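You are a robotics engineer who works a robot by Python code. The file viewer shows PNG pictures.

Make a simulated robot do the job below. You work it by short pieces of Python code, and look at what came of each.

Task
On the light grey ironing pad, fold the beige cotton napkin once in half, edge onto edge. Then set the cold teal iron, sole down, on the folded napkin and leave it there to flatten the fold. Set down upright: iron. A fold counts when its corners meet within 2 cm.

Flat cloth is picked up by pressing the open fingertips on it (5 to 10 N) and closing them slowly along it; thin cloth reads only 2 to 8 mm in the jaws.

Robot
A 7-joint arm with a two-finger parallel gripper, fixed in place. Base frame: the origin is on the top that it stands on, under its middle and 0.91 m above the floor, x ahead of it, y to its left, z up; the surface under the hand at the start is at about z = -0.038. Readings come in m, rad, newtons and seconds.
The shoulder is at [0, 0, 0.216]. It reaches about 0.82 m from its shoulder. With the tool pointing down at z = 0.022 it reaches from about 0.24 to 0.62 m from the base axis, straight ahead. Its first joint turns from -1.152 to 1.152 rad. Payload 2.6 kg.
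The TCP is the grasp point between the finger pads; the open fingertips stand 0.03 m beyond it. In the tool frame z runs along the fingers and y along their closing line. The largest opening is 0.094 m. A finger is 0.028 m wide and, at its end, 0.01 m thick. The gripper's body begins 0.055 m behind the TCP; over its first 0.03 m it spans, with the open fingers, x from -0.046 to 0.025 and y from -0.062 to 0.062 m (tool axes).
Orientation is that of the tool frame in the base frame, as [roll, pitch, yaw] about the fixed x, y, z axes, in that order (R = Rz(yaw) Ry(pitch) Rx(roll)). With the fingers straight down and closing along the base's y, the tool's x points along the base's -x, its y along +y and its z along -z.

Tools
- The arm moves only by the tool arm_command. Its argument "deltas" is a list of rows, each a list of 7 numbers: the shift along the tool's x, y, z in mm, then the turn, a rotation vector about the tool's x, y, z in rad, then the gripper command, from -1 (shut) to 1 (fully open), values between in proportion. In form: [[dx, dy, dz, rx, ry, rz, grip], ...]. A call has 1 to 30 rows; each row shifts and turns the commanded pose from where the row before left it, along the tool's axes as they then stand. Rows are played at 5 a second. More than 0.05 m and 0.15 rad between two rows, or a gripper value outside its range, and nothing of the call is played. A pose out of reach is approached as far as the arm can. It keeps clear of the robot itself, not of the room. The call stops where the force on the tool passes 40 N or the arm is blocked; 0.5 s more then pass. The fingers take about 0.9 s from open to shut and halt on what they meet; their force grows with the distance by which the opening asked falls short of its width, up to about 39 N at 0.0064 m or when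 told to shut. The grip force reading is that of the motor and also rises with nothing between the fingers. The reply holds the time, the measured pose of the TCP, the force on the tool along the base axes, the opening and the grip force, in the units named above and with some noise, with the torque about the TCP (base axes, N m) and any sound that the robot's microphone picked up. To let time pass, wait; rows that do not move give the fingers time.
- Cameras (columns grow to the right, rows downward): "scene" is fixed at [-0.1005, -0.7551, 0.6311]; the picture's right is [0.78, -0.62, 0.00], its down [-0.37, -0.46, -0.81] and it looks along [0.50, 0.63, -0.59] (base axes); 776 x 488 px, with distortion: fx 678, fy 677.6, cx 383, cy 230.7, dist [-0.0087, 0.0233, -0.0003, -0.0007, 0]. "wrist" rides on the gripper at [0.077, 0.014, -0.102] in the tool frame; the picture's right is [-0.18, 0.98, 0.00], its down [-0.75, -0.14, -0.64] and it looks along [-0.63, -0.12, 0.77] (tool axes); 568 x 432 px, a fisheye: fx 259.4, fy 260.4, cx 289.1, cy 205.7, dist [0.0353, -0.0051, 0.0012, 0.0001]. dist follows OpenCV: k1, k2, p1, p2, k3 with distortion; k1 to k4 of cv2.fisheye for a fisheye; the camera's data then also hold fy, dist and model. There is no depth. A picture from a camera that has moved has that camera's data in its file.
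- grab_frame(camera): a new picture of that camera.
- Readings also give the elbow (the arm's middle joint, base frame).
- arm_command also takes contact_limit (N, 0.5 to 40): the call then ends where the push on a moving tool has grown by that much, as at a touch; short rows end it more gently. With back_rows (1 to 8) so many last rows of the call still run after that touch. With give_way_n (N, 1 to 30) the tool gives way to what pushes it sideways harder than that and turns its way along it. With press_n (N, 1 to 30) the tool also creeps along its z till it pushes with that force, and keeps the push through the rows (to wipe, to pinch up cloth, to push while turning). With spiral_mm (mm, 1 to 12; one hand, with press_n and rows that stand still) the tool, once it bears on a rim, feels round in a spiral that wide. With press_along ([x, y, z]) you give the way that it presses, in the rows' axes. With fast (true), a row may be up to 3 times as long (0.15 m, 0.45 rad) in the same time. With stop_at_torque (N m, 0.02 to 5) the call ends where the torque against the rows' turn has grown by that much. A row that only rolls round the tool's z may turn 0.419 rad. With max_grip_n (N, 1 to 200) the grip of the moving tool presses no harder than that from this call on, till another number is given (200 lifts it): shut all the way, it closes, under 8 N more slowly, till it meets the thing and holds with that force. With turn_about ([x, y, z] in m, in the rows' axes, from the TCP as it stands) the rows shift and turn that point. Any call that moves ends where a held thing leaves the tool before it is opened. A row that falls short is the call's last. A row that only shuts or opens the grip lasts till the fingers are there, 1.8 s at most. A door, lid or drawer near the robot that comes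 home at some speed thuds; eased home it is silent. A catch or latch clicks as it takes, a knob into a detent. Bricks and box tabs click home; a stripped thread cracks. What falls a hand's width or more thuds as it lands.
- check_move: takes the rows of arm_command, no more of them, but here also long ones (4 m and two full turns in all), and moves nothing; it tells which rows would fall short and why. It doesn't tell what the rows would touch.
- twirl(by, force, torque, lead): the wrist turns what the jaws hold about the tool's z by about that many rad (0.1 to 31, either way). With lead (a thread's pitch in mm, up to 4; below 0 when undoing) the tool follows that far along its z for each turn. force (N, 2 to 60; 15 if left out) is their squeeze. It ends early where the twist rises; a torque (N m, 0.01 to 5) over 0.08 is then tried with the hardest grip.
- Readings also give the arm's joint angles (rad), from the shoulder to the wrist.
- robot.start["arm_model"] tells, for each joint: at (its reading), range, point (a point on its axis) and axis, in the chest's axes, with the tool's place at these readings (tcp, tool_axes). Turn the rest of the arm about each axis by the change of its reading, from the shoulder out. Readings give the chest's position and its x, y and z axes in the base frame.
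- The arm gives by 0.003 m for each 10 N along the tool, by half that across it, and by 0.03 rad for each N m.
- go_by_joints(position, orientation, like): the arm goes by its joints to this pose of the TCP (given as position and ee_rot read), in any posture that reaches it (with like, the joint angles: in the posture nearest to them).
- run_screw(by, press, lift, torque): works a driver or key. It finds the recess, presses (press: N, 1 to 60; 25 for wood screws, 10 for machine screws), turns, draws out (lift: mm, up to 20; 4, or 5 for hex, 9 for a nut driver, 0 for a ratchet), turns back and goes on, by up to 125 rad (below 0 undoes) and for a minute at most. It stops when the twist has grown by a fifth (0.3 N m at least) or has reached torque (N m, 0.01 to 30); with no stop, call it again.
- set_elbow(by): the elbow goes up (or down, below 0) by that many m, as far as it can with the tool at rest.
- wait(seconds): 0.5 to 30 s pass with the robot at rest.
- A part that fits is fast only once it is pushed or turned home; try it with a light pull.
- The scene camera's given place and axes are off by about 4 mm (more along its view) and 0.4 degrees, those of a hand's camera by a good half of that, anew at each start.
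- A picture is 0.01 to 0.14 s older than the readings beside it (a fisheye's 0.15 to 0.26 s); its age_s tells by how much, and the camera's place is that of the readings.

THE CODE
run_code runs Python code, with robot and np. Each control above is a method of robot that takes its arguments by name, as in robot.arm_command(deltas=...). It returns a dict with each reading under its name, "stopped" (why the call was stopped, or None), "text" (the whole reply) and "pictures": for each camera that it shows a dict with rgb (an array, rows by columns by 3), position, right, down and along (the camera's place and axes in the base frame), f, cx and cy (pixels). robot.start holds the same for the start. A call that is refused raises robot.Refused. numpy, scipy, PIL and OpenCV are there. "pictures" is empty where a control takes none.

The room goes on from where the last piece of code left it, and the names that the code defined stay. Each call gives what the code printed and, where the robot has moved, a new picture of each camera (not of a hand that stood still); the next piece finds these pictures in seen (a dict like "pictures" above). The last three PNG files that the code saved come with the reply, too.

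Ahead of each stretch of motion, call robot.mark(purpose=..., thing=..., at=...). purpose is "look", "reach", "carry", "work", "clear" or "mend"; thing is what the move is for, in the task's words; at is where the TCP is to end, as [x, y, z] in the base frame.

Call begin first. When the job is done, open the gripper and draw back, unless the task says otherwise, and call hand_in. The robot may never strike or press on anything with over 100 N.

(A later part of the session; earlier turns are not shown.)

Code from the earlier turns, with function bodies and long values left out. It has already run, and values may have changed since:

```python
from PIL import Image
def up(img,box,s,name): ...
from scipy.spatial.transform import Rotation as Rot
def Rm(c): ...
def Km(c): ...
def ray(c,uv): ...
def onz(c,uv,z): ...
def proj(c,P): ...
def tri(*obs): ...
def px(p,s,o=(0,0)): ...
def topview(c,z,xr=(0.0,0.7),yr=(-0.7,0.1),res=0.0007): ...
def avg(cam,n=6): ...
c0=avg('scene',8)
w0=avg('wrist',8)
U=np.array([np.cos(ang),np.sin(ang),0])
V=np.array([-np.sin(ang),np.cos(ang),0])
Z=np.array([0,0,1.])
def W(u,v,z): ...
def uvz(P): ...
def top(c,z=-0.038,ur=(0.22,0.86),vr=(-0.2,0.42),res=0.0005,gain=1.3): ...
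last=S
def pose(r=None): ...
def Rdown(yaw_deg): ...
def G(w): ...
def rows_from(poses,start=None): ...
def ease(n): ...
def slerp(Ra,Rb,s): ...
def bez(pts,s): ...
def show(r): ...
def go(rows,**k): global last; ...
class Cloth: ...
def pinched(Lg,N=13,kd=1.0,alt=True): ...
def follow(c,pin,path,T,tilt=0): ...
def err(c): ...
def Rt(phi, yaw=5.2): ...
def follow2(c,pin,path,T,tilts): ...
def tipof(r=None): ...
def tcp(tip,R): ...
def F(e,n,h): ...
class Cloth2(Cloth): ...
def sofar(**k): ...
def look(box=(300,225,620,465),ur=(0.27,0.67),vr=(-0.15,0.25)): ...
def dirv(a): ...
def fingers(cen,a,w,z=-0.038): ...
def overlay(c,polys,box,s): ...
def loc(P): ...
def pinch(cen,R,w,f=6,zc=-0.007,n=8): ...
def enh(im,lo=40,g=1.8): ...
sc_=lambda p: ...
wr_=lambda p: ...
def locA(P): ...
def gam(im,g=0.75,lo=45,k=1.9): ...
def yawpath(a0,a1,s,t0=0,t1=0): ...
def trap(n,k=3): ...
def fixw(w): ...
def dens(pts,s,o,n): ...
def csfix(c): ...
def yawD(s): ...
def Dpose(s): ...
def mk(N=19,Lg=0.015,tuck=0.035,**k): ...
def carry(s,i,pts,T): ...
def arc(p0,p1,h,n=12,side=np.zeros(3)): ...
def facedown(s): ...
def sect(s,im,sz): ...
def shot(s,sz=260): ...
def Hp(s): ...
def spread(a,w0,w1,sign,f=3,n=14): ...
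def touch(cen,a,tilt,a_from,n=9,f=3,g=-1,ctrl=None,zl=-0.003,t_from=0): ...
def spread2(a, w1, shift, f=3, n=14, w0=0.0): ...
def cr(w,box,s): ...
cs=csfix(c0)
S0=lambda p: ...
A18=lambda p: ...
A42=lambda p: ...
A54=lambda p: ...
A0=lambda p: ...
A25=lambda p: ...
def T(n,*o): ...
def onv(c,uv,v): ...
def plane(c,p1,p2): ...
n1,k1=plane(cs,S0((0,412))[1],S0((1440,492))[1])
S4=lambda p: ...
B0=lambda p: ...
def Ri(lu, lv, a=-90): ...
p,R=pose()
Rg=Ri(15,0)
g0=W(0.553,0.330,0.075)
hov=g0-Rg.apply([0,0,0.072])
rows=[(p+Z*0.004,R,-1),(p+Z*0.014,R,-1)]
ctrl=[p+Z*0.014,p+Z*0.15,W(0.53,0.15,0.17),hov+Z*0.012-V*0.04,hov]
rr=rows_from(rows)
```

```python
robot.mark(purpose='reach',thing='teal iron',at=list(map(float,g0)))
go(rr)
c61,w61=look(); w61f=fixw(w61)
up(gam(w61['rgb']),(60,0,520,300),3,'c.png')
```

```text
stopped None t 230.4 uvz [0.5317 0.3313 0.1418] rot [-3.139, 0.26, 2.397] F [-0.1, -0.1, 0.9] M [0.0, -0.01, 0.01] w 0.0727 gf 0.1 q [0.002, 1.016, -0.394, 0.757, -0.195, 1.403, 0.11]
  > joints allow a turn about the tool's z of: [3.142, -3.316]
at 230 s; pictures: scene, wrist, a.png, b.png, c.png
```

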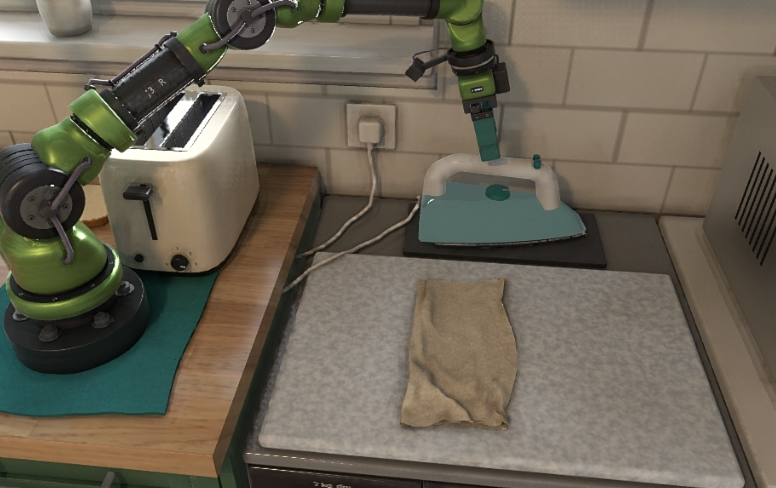

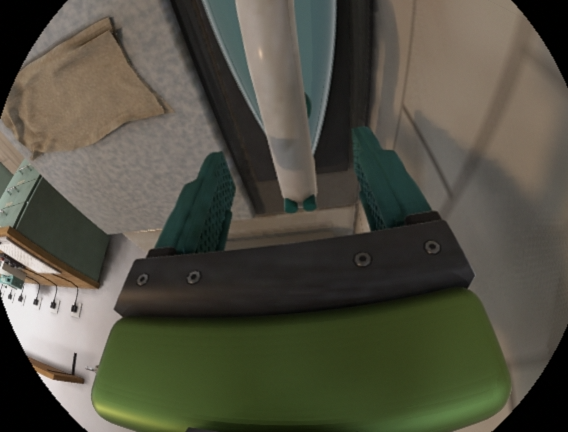

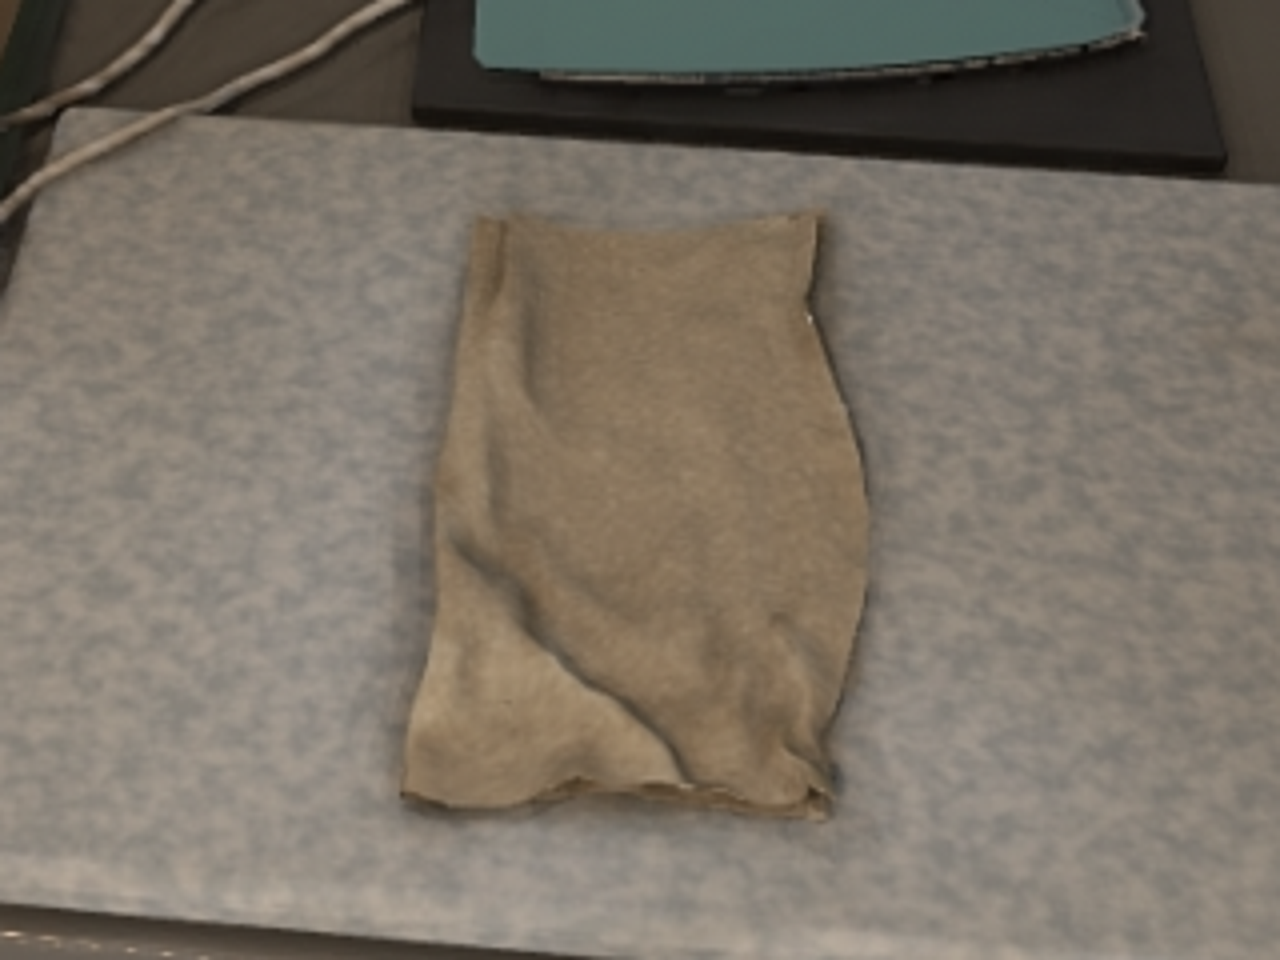

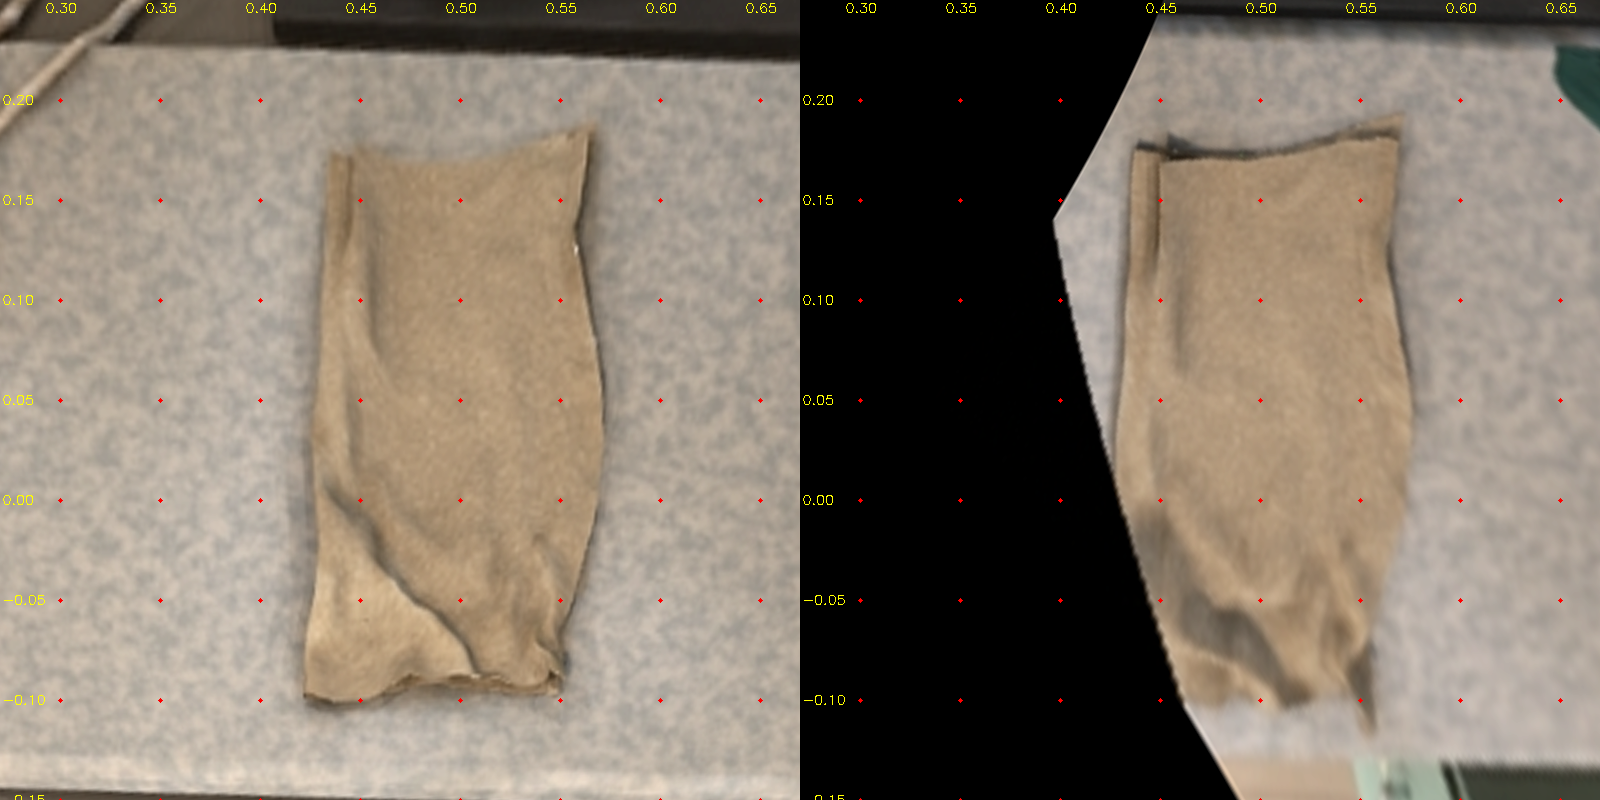

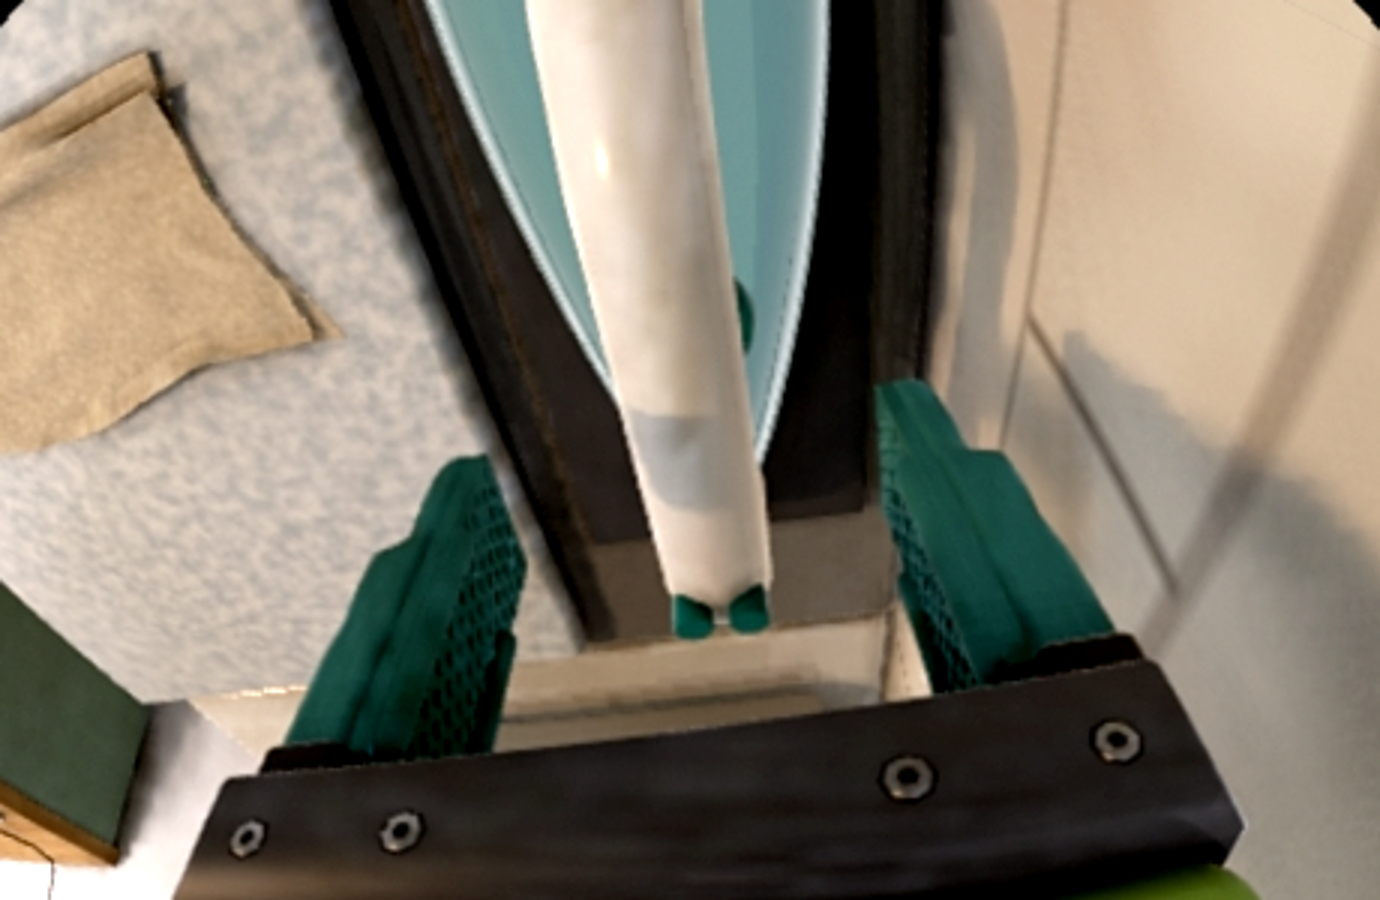

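```python
c61f=csfix(c61)
Wp=lambda p:(w61f,px(p,3,(60,0))); Sp=lambda p:(c61f,px(p,4,(300,225)))
A_=T('A',Wp((313,341)),Sp((815,217))); B_=T('B',Wp((344,337)),Sp((826,208))); print('AB',np.linalg.norm(A_-B_))
T('b near',Wp((693,618)),S0((884,200)),A18((305,742)),A42((832,700))); T('b far',Wp((749,611)),S0((879,160)))
for l,r in [((527,20),(703,5)),((560,190),(720,170)),((597,350),(742,335)),((640,500),(765,480)),((662,580),(772,565))]:
    L=onz(*Wp(l),0.078); Rr=onz(*Wp(r),0.078); print(np.round(uvz((L+Rr)/2),4), round((Rr-L)@V,4))
Image.fromarray(np.hstack([cr(c61,(490,405,520,435),20),cr(c61,(490,268,520,298),20)])).save('a.png')
Image.fromarray(np.hstack([cr(w61,(15,130,55,170),15),cr(w61,(140,90,180,130),15)])).save('b.png')
Image.fromarray(top(w61f,z=-0.04,ur=(0.40,0.76),vr=(0.22,0.44),res=0.0003)).save('c.png')
```

```text
A [ 0.5677  0.181  -0.0329] [0.0011 0.0011]
B [ 0.5728  0.1919 -0.0373] [0.0008 0.0008]
AB 0.012767476726647378
b near [0.6173 0.3206 0.0898] [0.0015 0.0022 0.0011 0.0025]
b far [0.6151 0.3363 0.093 ] [0.0001 0.0001]
[0.4601 0.334  0.078 ] 0.0294
[0.493  0.3314 0.078 ] 0.0304
[0.5319 0.3297 0.078 ] 0.0319
[0.5793 0.3293 0.078 ] 0.0334
[0.6145 0.3281 0.078 ] 0.0331
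at 230 s; pictures: a.png, b.png, c.png
```

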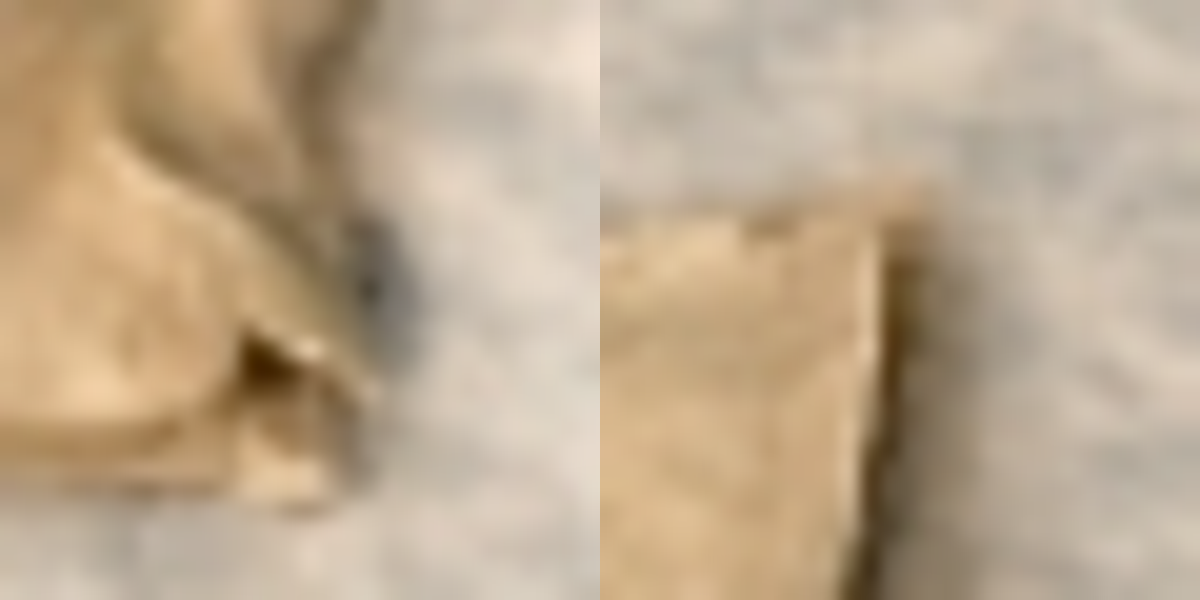

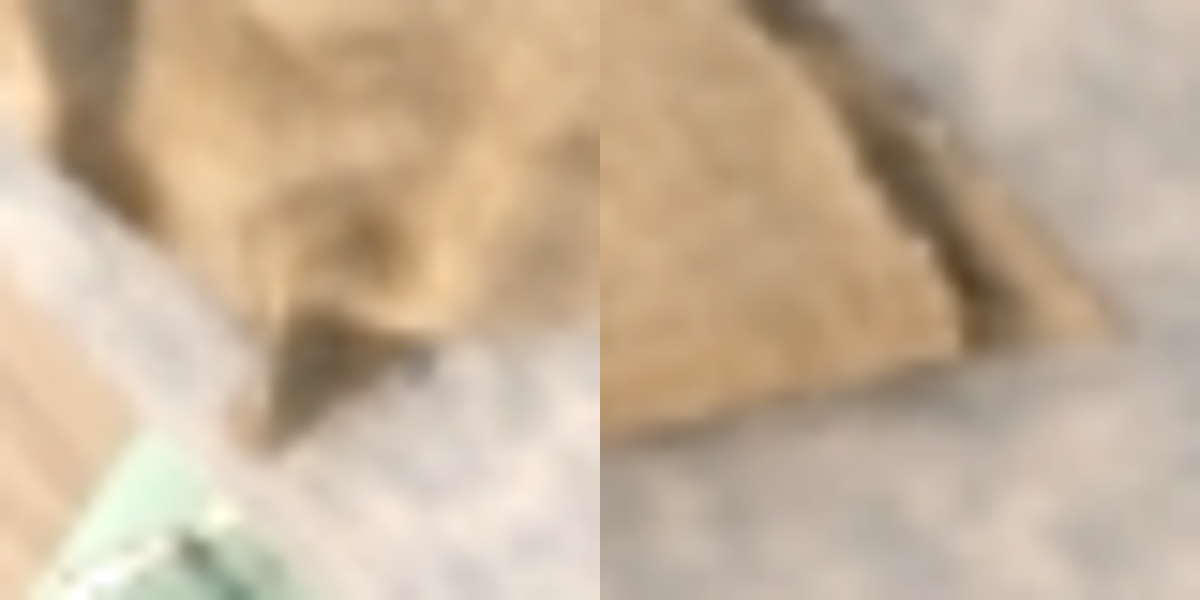

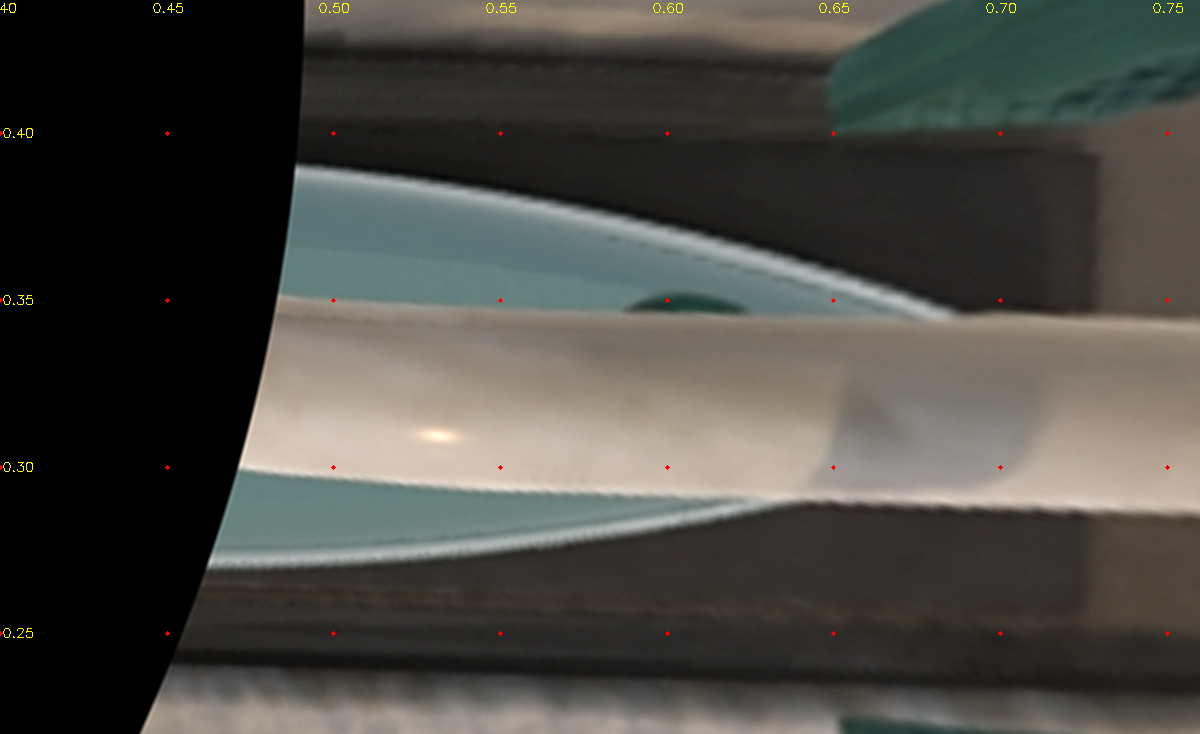

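```python
p,R=pose()
Rg=Rot.from_euler('z',-1.5,degrees=True)*Ri(15,0); g0=W(0.553,0.3295,0.076)
robot.mark(purpose='reach',thing='teal iron',at=list(map(float,g0)))
rows=[(p+(g0-p)*s,slerp(R,Rg,min(1,s*1.5)),0.55-0.25*s) for s in trap(6,2)]
go(rows_from(rows))
print(last['stopped'])
if last['stopped'] is None and np.linalg.norm(last['wrist_force'])<4:
    go([[0,0,0,0,0,0,-1]],max_grip_n=200)
c62,w62=look(box=(390,90,630,280))
```

```text
stopped None t 232.3 uvz [0.5525 0.3297 0.0766] rot [-3.133, 0.264, 2.363] F [-0.1, -0.1, 0.2] M [-0.01, -0.01, -0.01] w 0.0658 gf 0.0 q [0.042, 1.168, -0.38, 0.677, -0.155, 1.314, 0.178]
  > joints allow a turn about the tool's z of: [3.142, -3.316]
None
stopped None t 233.1 uvz [0.5526 0.3287 0.075 ] rot [-3.138, 0.264, 2.359] F [-3.5, -0.3, 0.0] M [-0.12, 0.0, 0.0] w 0.0336 gf 38.7 q [0.042, 1.161, -0.377, 0.689, -0.152, 1.304, 0.182]
  > mean force: [-2.06, -0.44, 0.62]
  > joints allow a turn about the tool's z of: [3.142, -3.316]
at 233 s; pictures: scene, wrist, a.png, b.png, c.png
```

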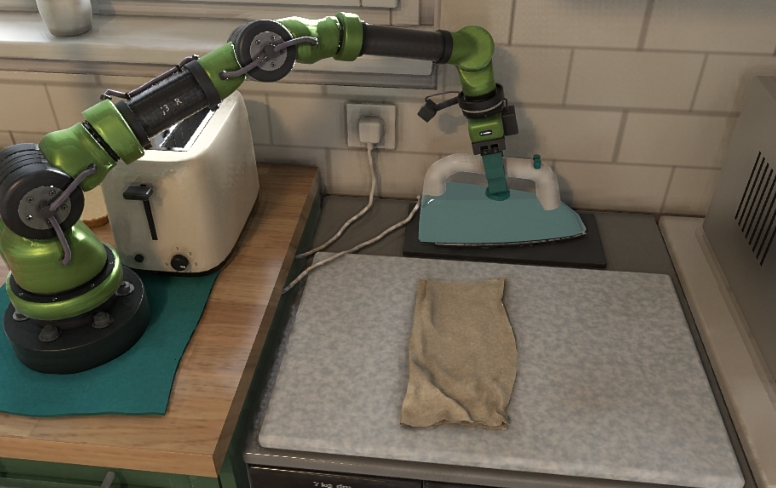

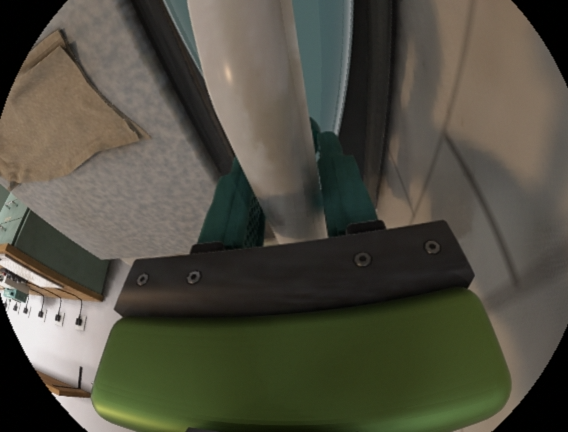

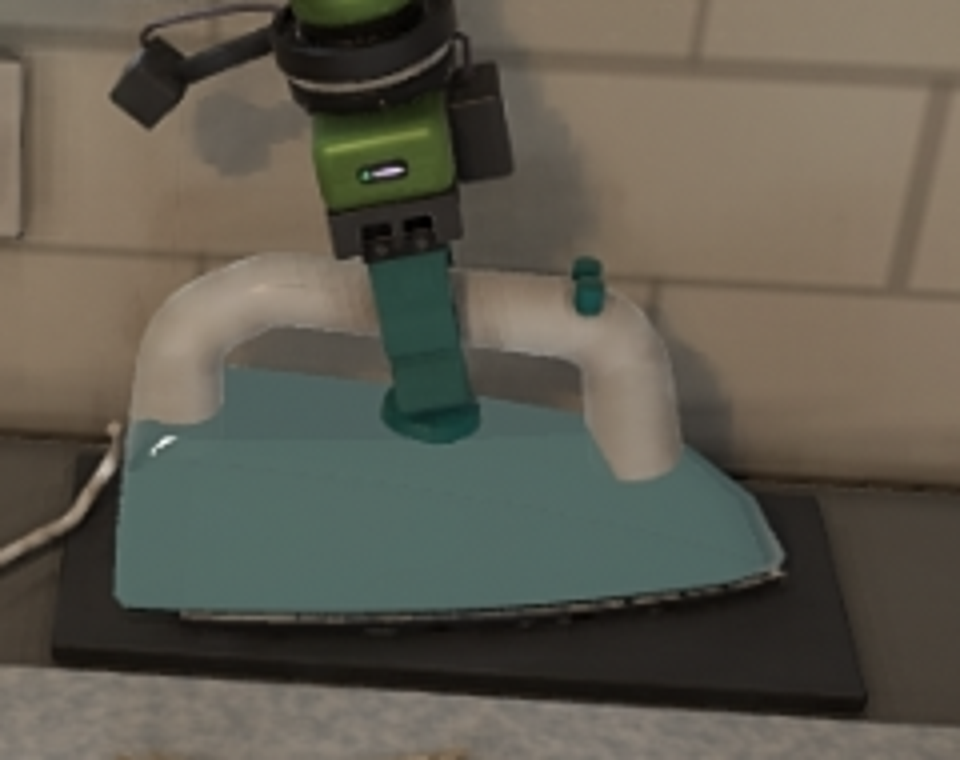

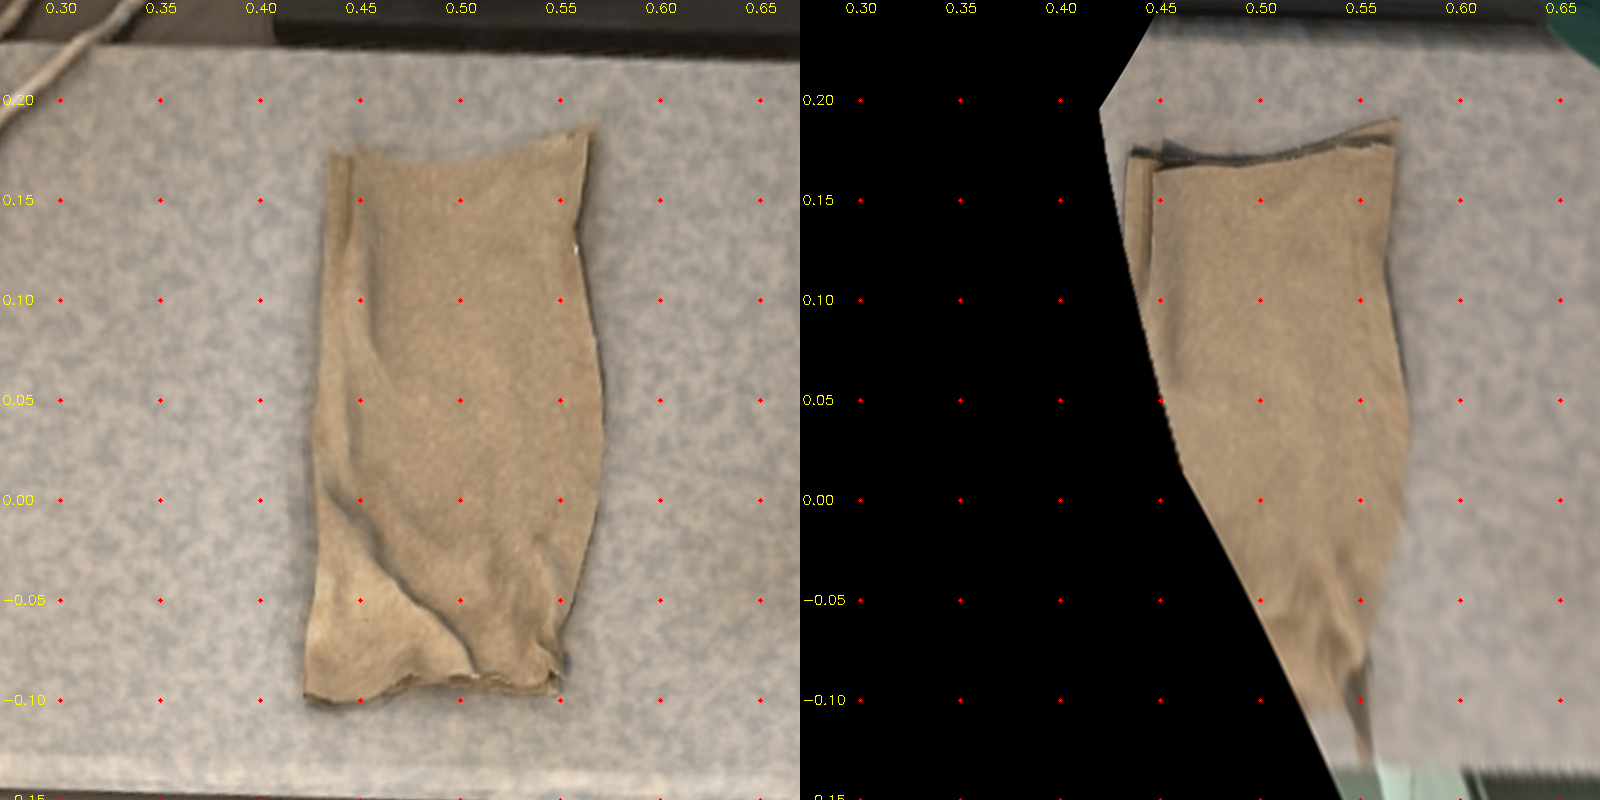

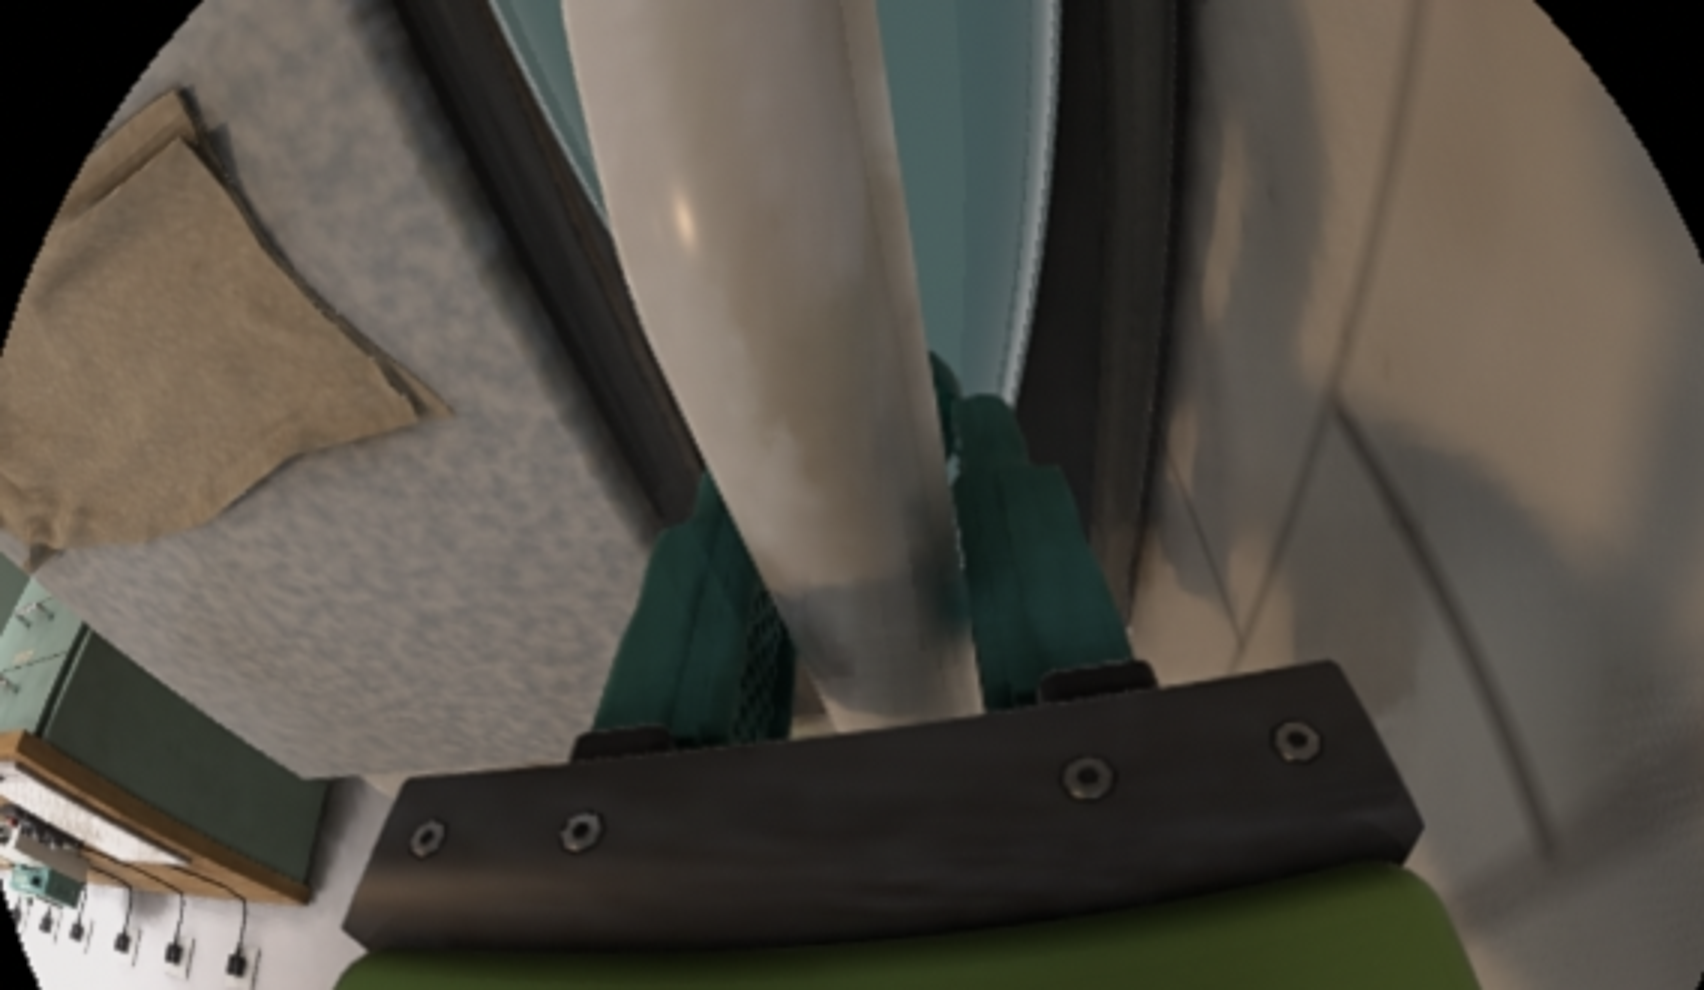

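```python
pg,Rgr=pose()
place=W(0.492,0.068,0.084)
robot.mark(purpose='carry',thing='teal iron',at=list(map(float,place)))
ctrl=[pg,pg+Z*0.035,pg+Z*0.055-V*0.015-U*0.004]
go(rows_from([(bez(ctrl,s),Rgr,-1) for s in trap(7,3)]))
c63,w63=look(box=(390,70,630,280))
```

```text
stopped None t 234.8 uvz [0.5484 0.3138 0.1291] rot [-3.141, 0.258, 2.361] F [-0.6, -0.2, -13.4] M [0.03, 0.05, 0.04] w 0.0336 gf 38.9 q [0.051, 1.052, -0.389, 0.724, -0.183, 1.395, 0.112]
  > joints allow a turn about the tool's z of: [3.142, -3.316]
at 235 s; pictures: scene, wrist, a.png, b.png, c.png
```

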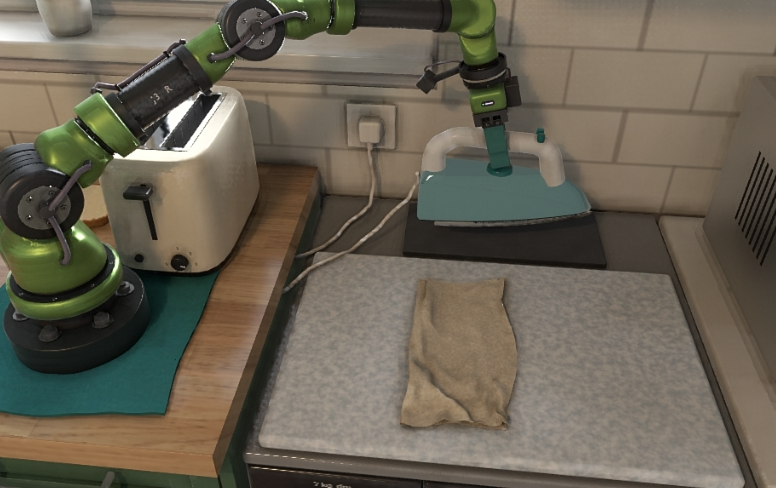

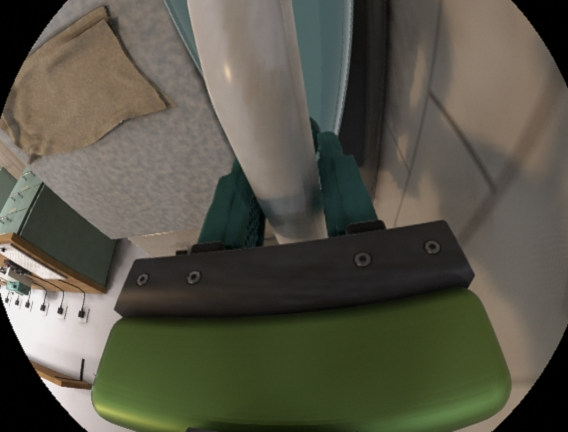

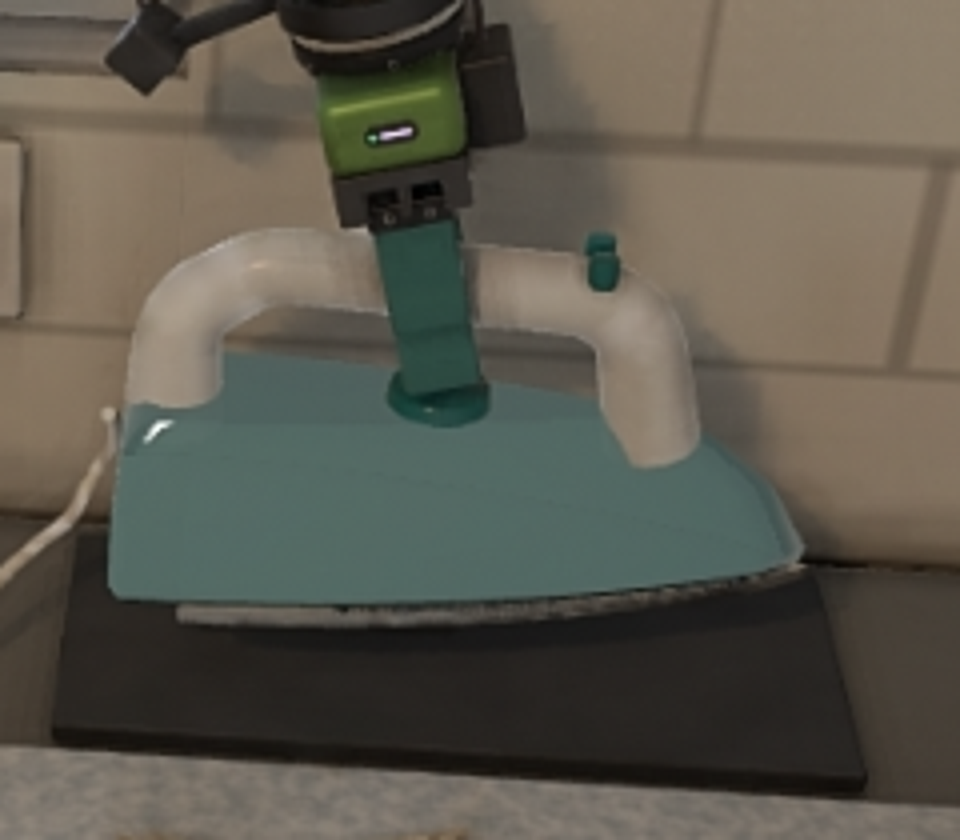

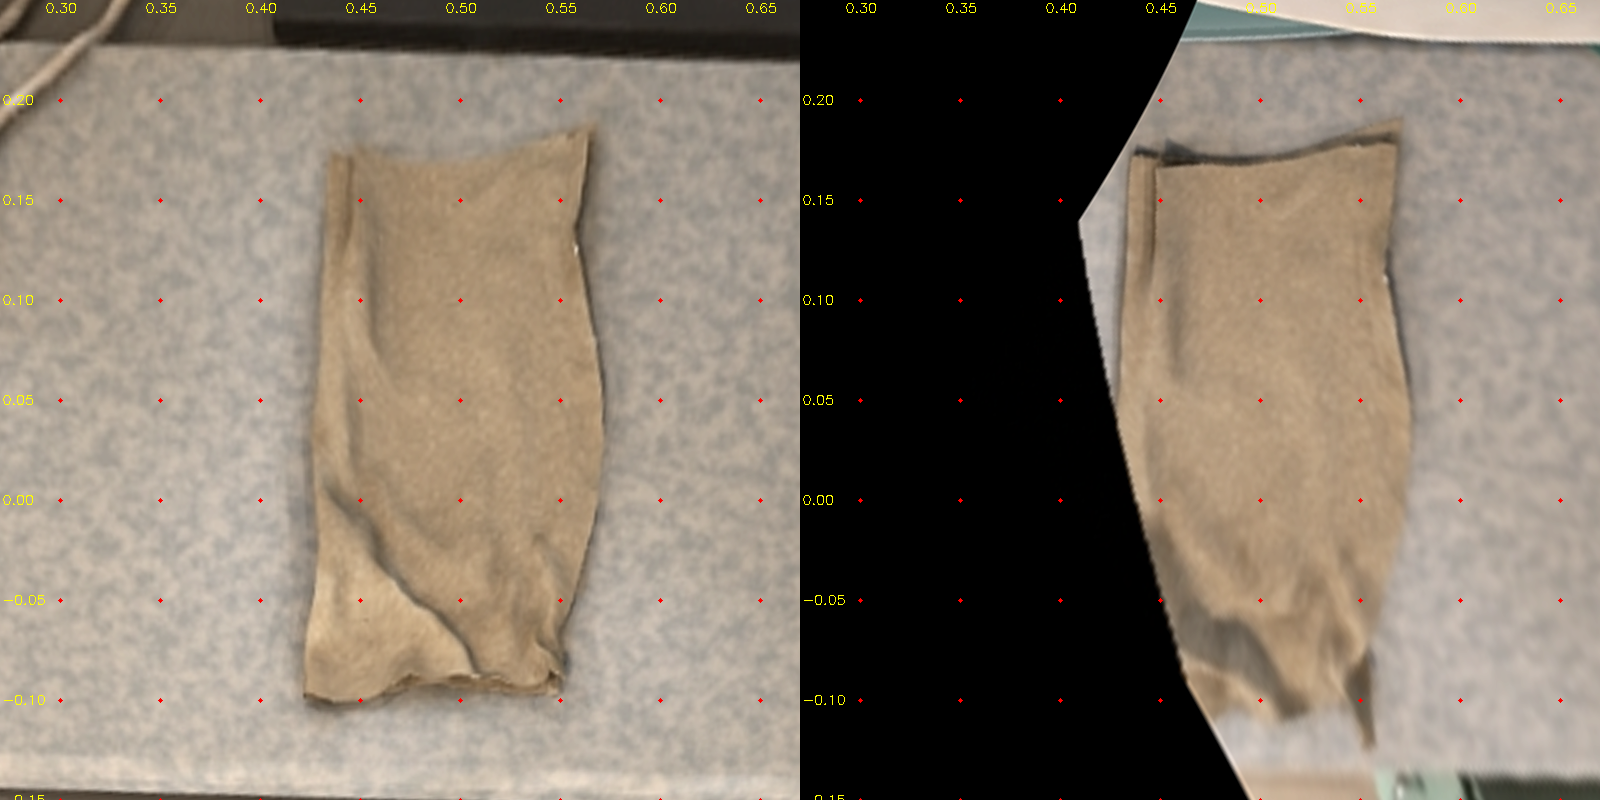

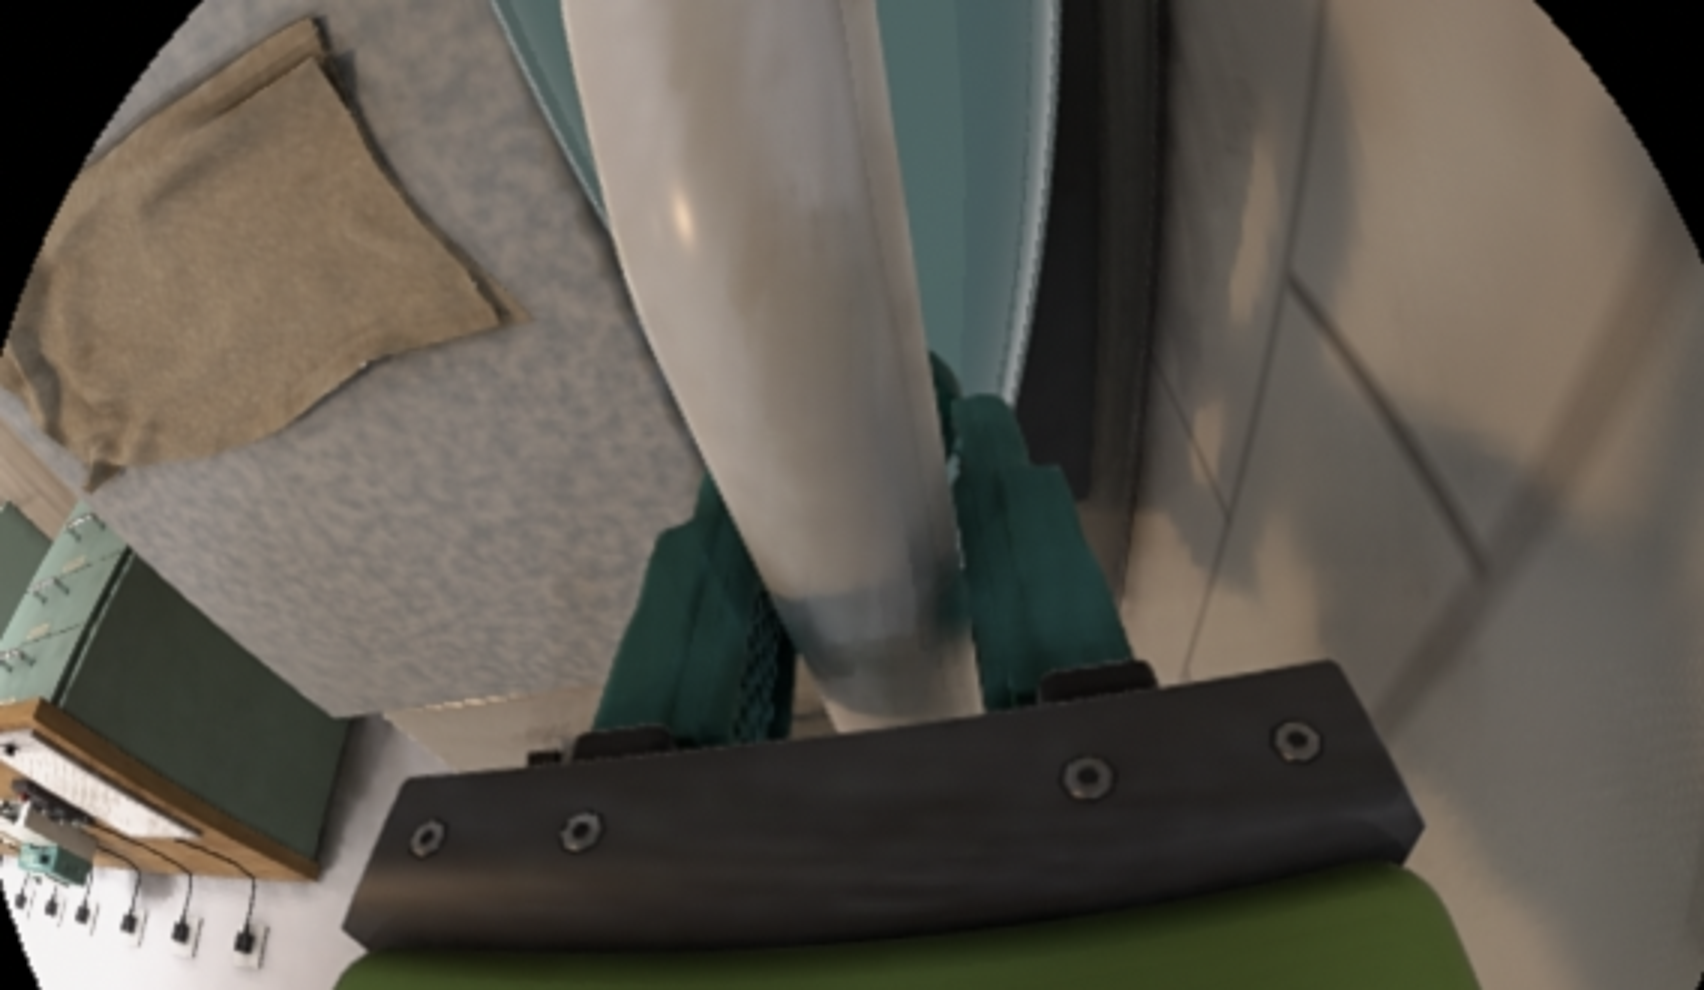

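```python
p,R=pose()
place=W(0.496,0.071,0.087); hv=place+Z*0.028
robot.mark(purpose='carry',thing='teal iron',at=list(map(float,place)))
ctrl=[p,p-V*0.08+Z*0.01,hv+V*0.04+Z*0.03,hv+Z*0.02,hv]
S=trap(20,5); K=np.concatenate([trap(18,4),[1,1]])
rows=[(bez(ctrl,s),Rot.from_euler('z',-91*k,degrees=True)*Rgr,-1) for s,k in zip(S,K)]
rr=rows_from(rows); print(np.round(np.abs(np.array(rr)).max(0),3)); chk=robot.check_move(deltas=rr)['text']; print(chk[:200])
mx=max((q+Rot.from_euler('z',-91*k,degrees=True).apply(-U*0.125+V*sg*0.06))@V for (q,_,_),k in zip(rows,K) for sg in(-1,1)); print('max heel v',mx)
if chk.startswith('every') and mx<0.405:
    go(rr)
    c64,w64=look(box=(330,170,610,460))
```

```text
[10.084 23.153  4.966  0.028  0.006  0.102  1.   ]
every row is in reach
max heel v 0.3730134199607629
stopped None t 239.3 uvz [0.4958 0.0729 0.1162] rot [3.139, 0.267, 0.772] F [-1.4, 1.3, -12.9] M [0.15, 0.07, 0.19] w 0.0336 gf 39.1 q [0.019, 0.883, -0.84, 1.335, -0.026, 1.412, 1.166]
  > joints allow a turn about the tool's z of: [3.142, -4.712]
at 239 s; pictures: scene, wrist, a.png, b.png, c.png
```

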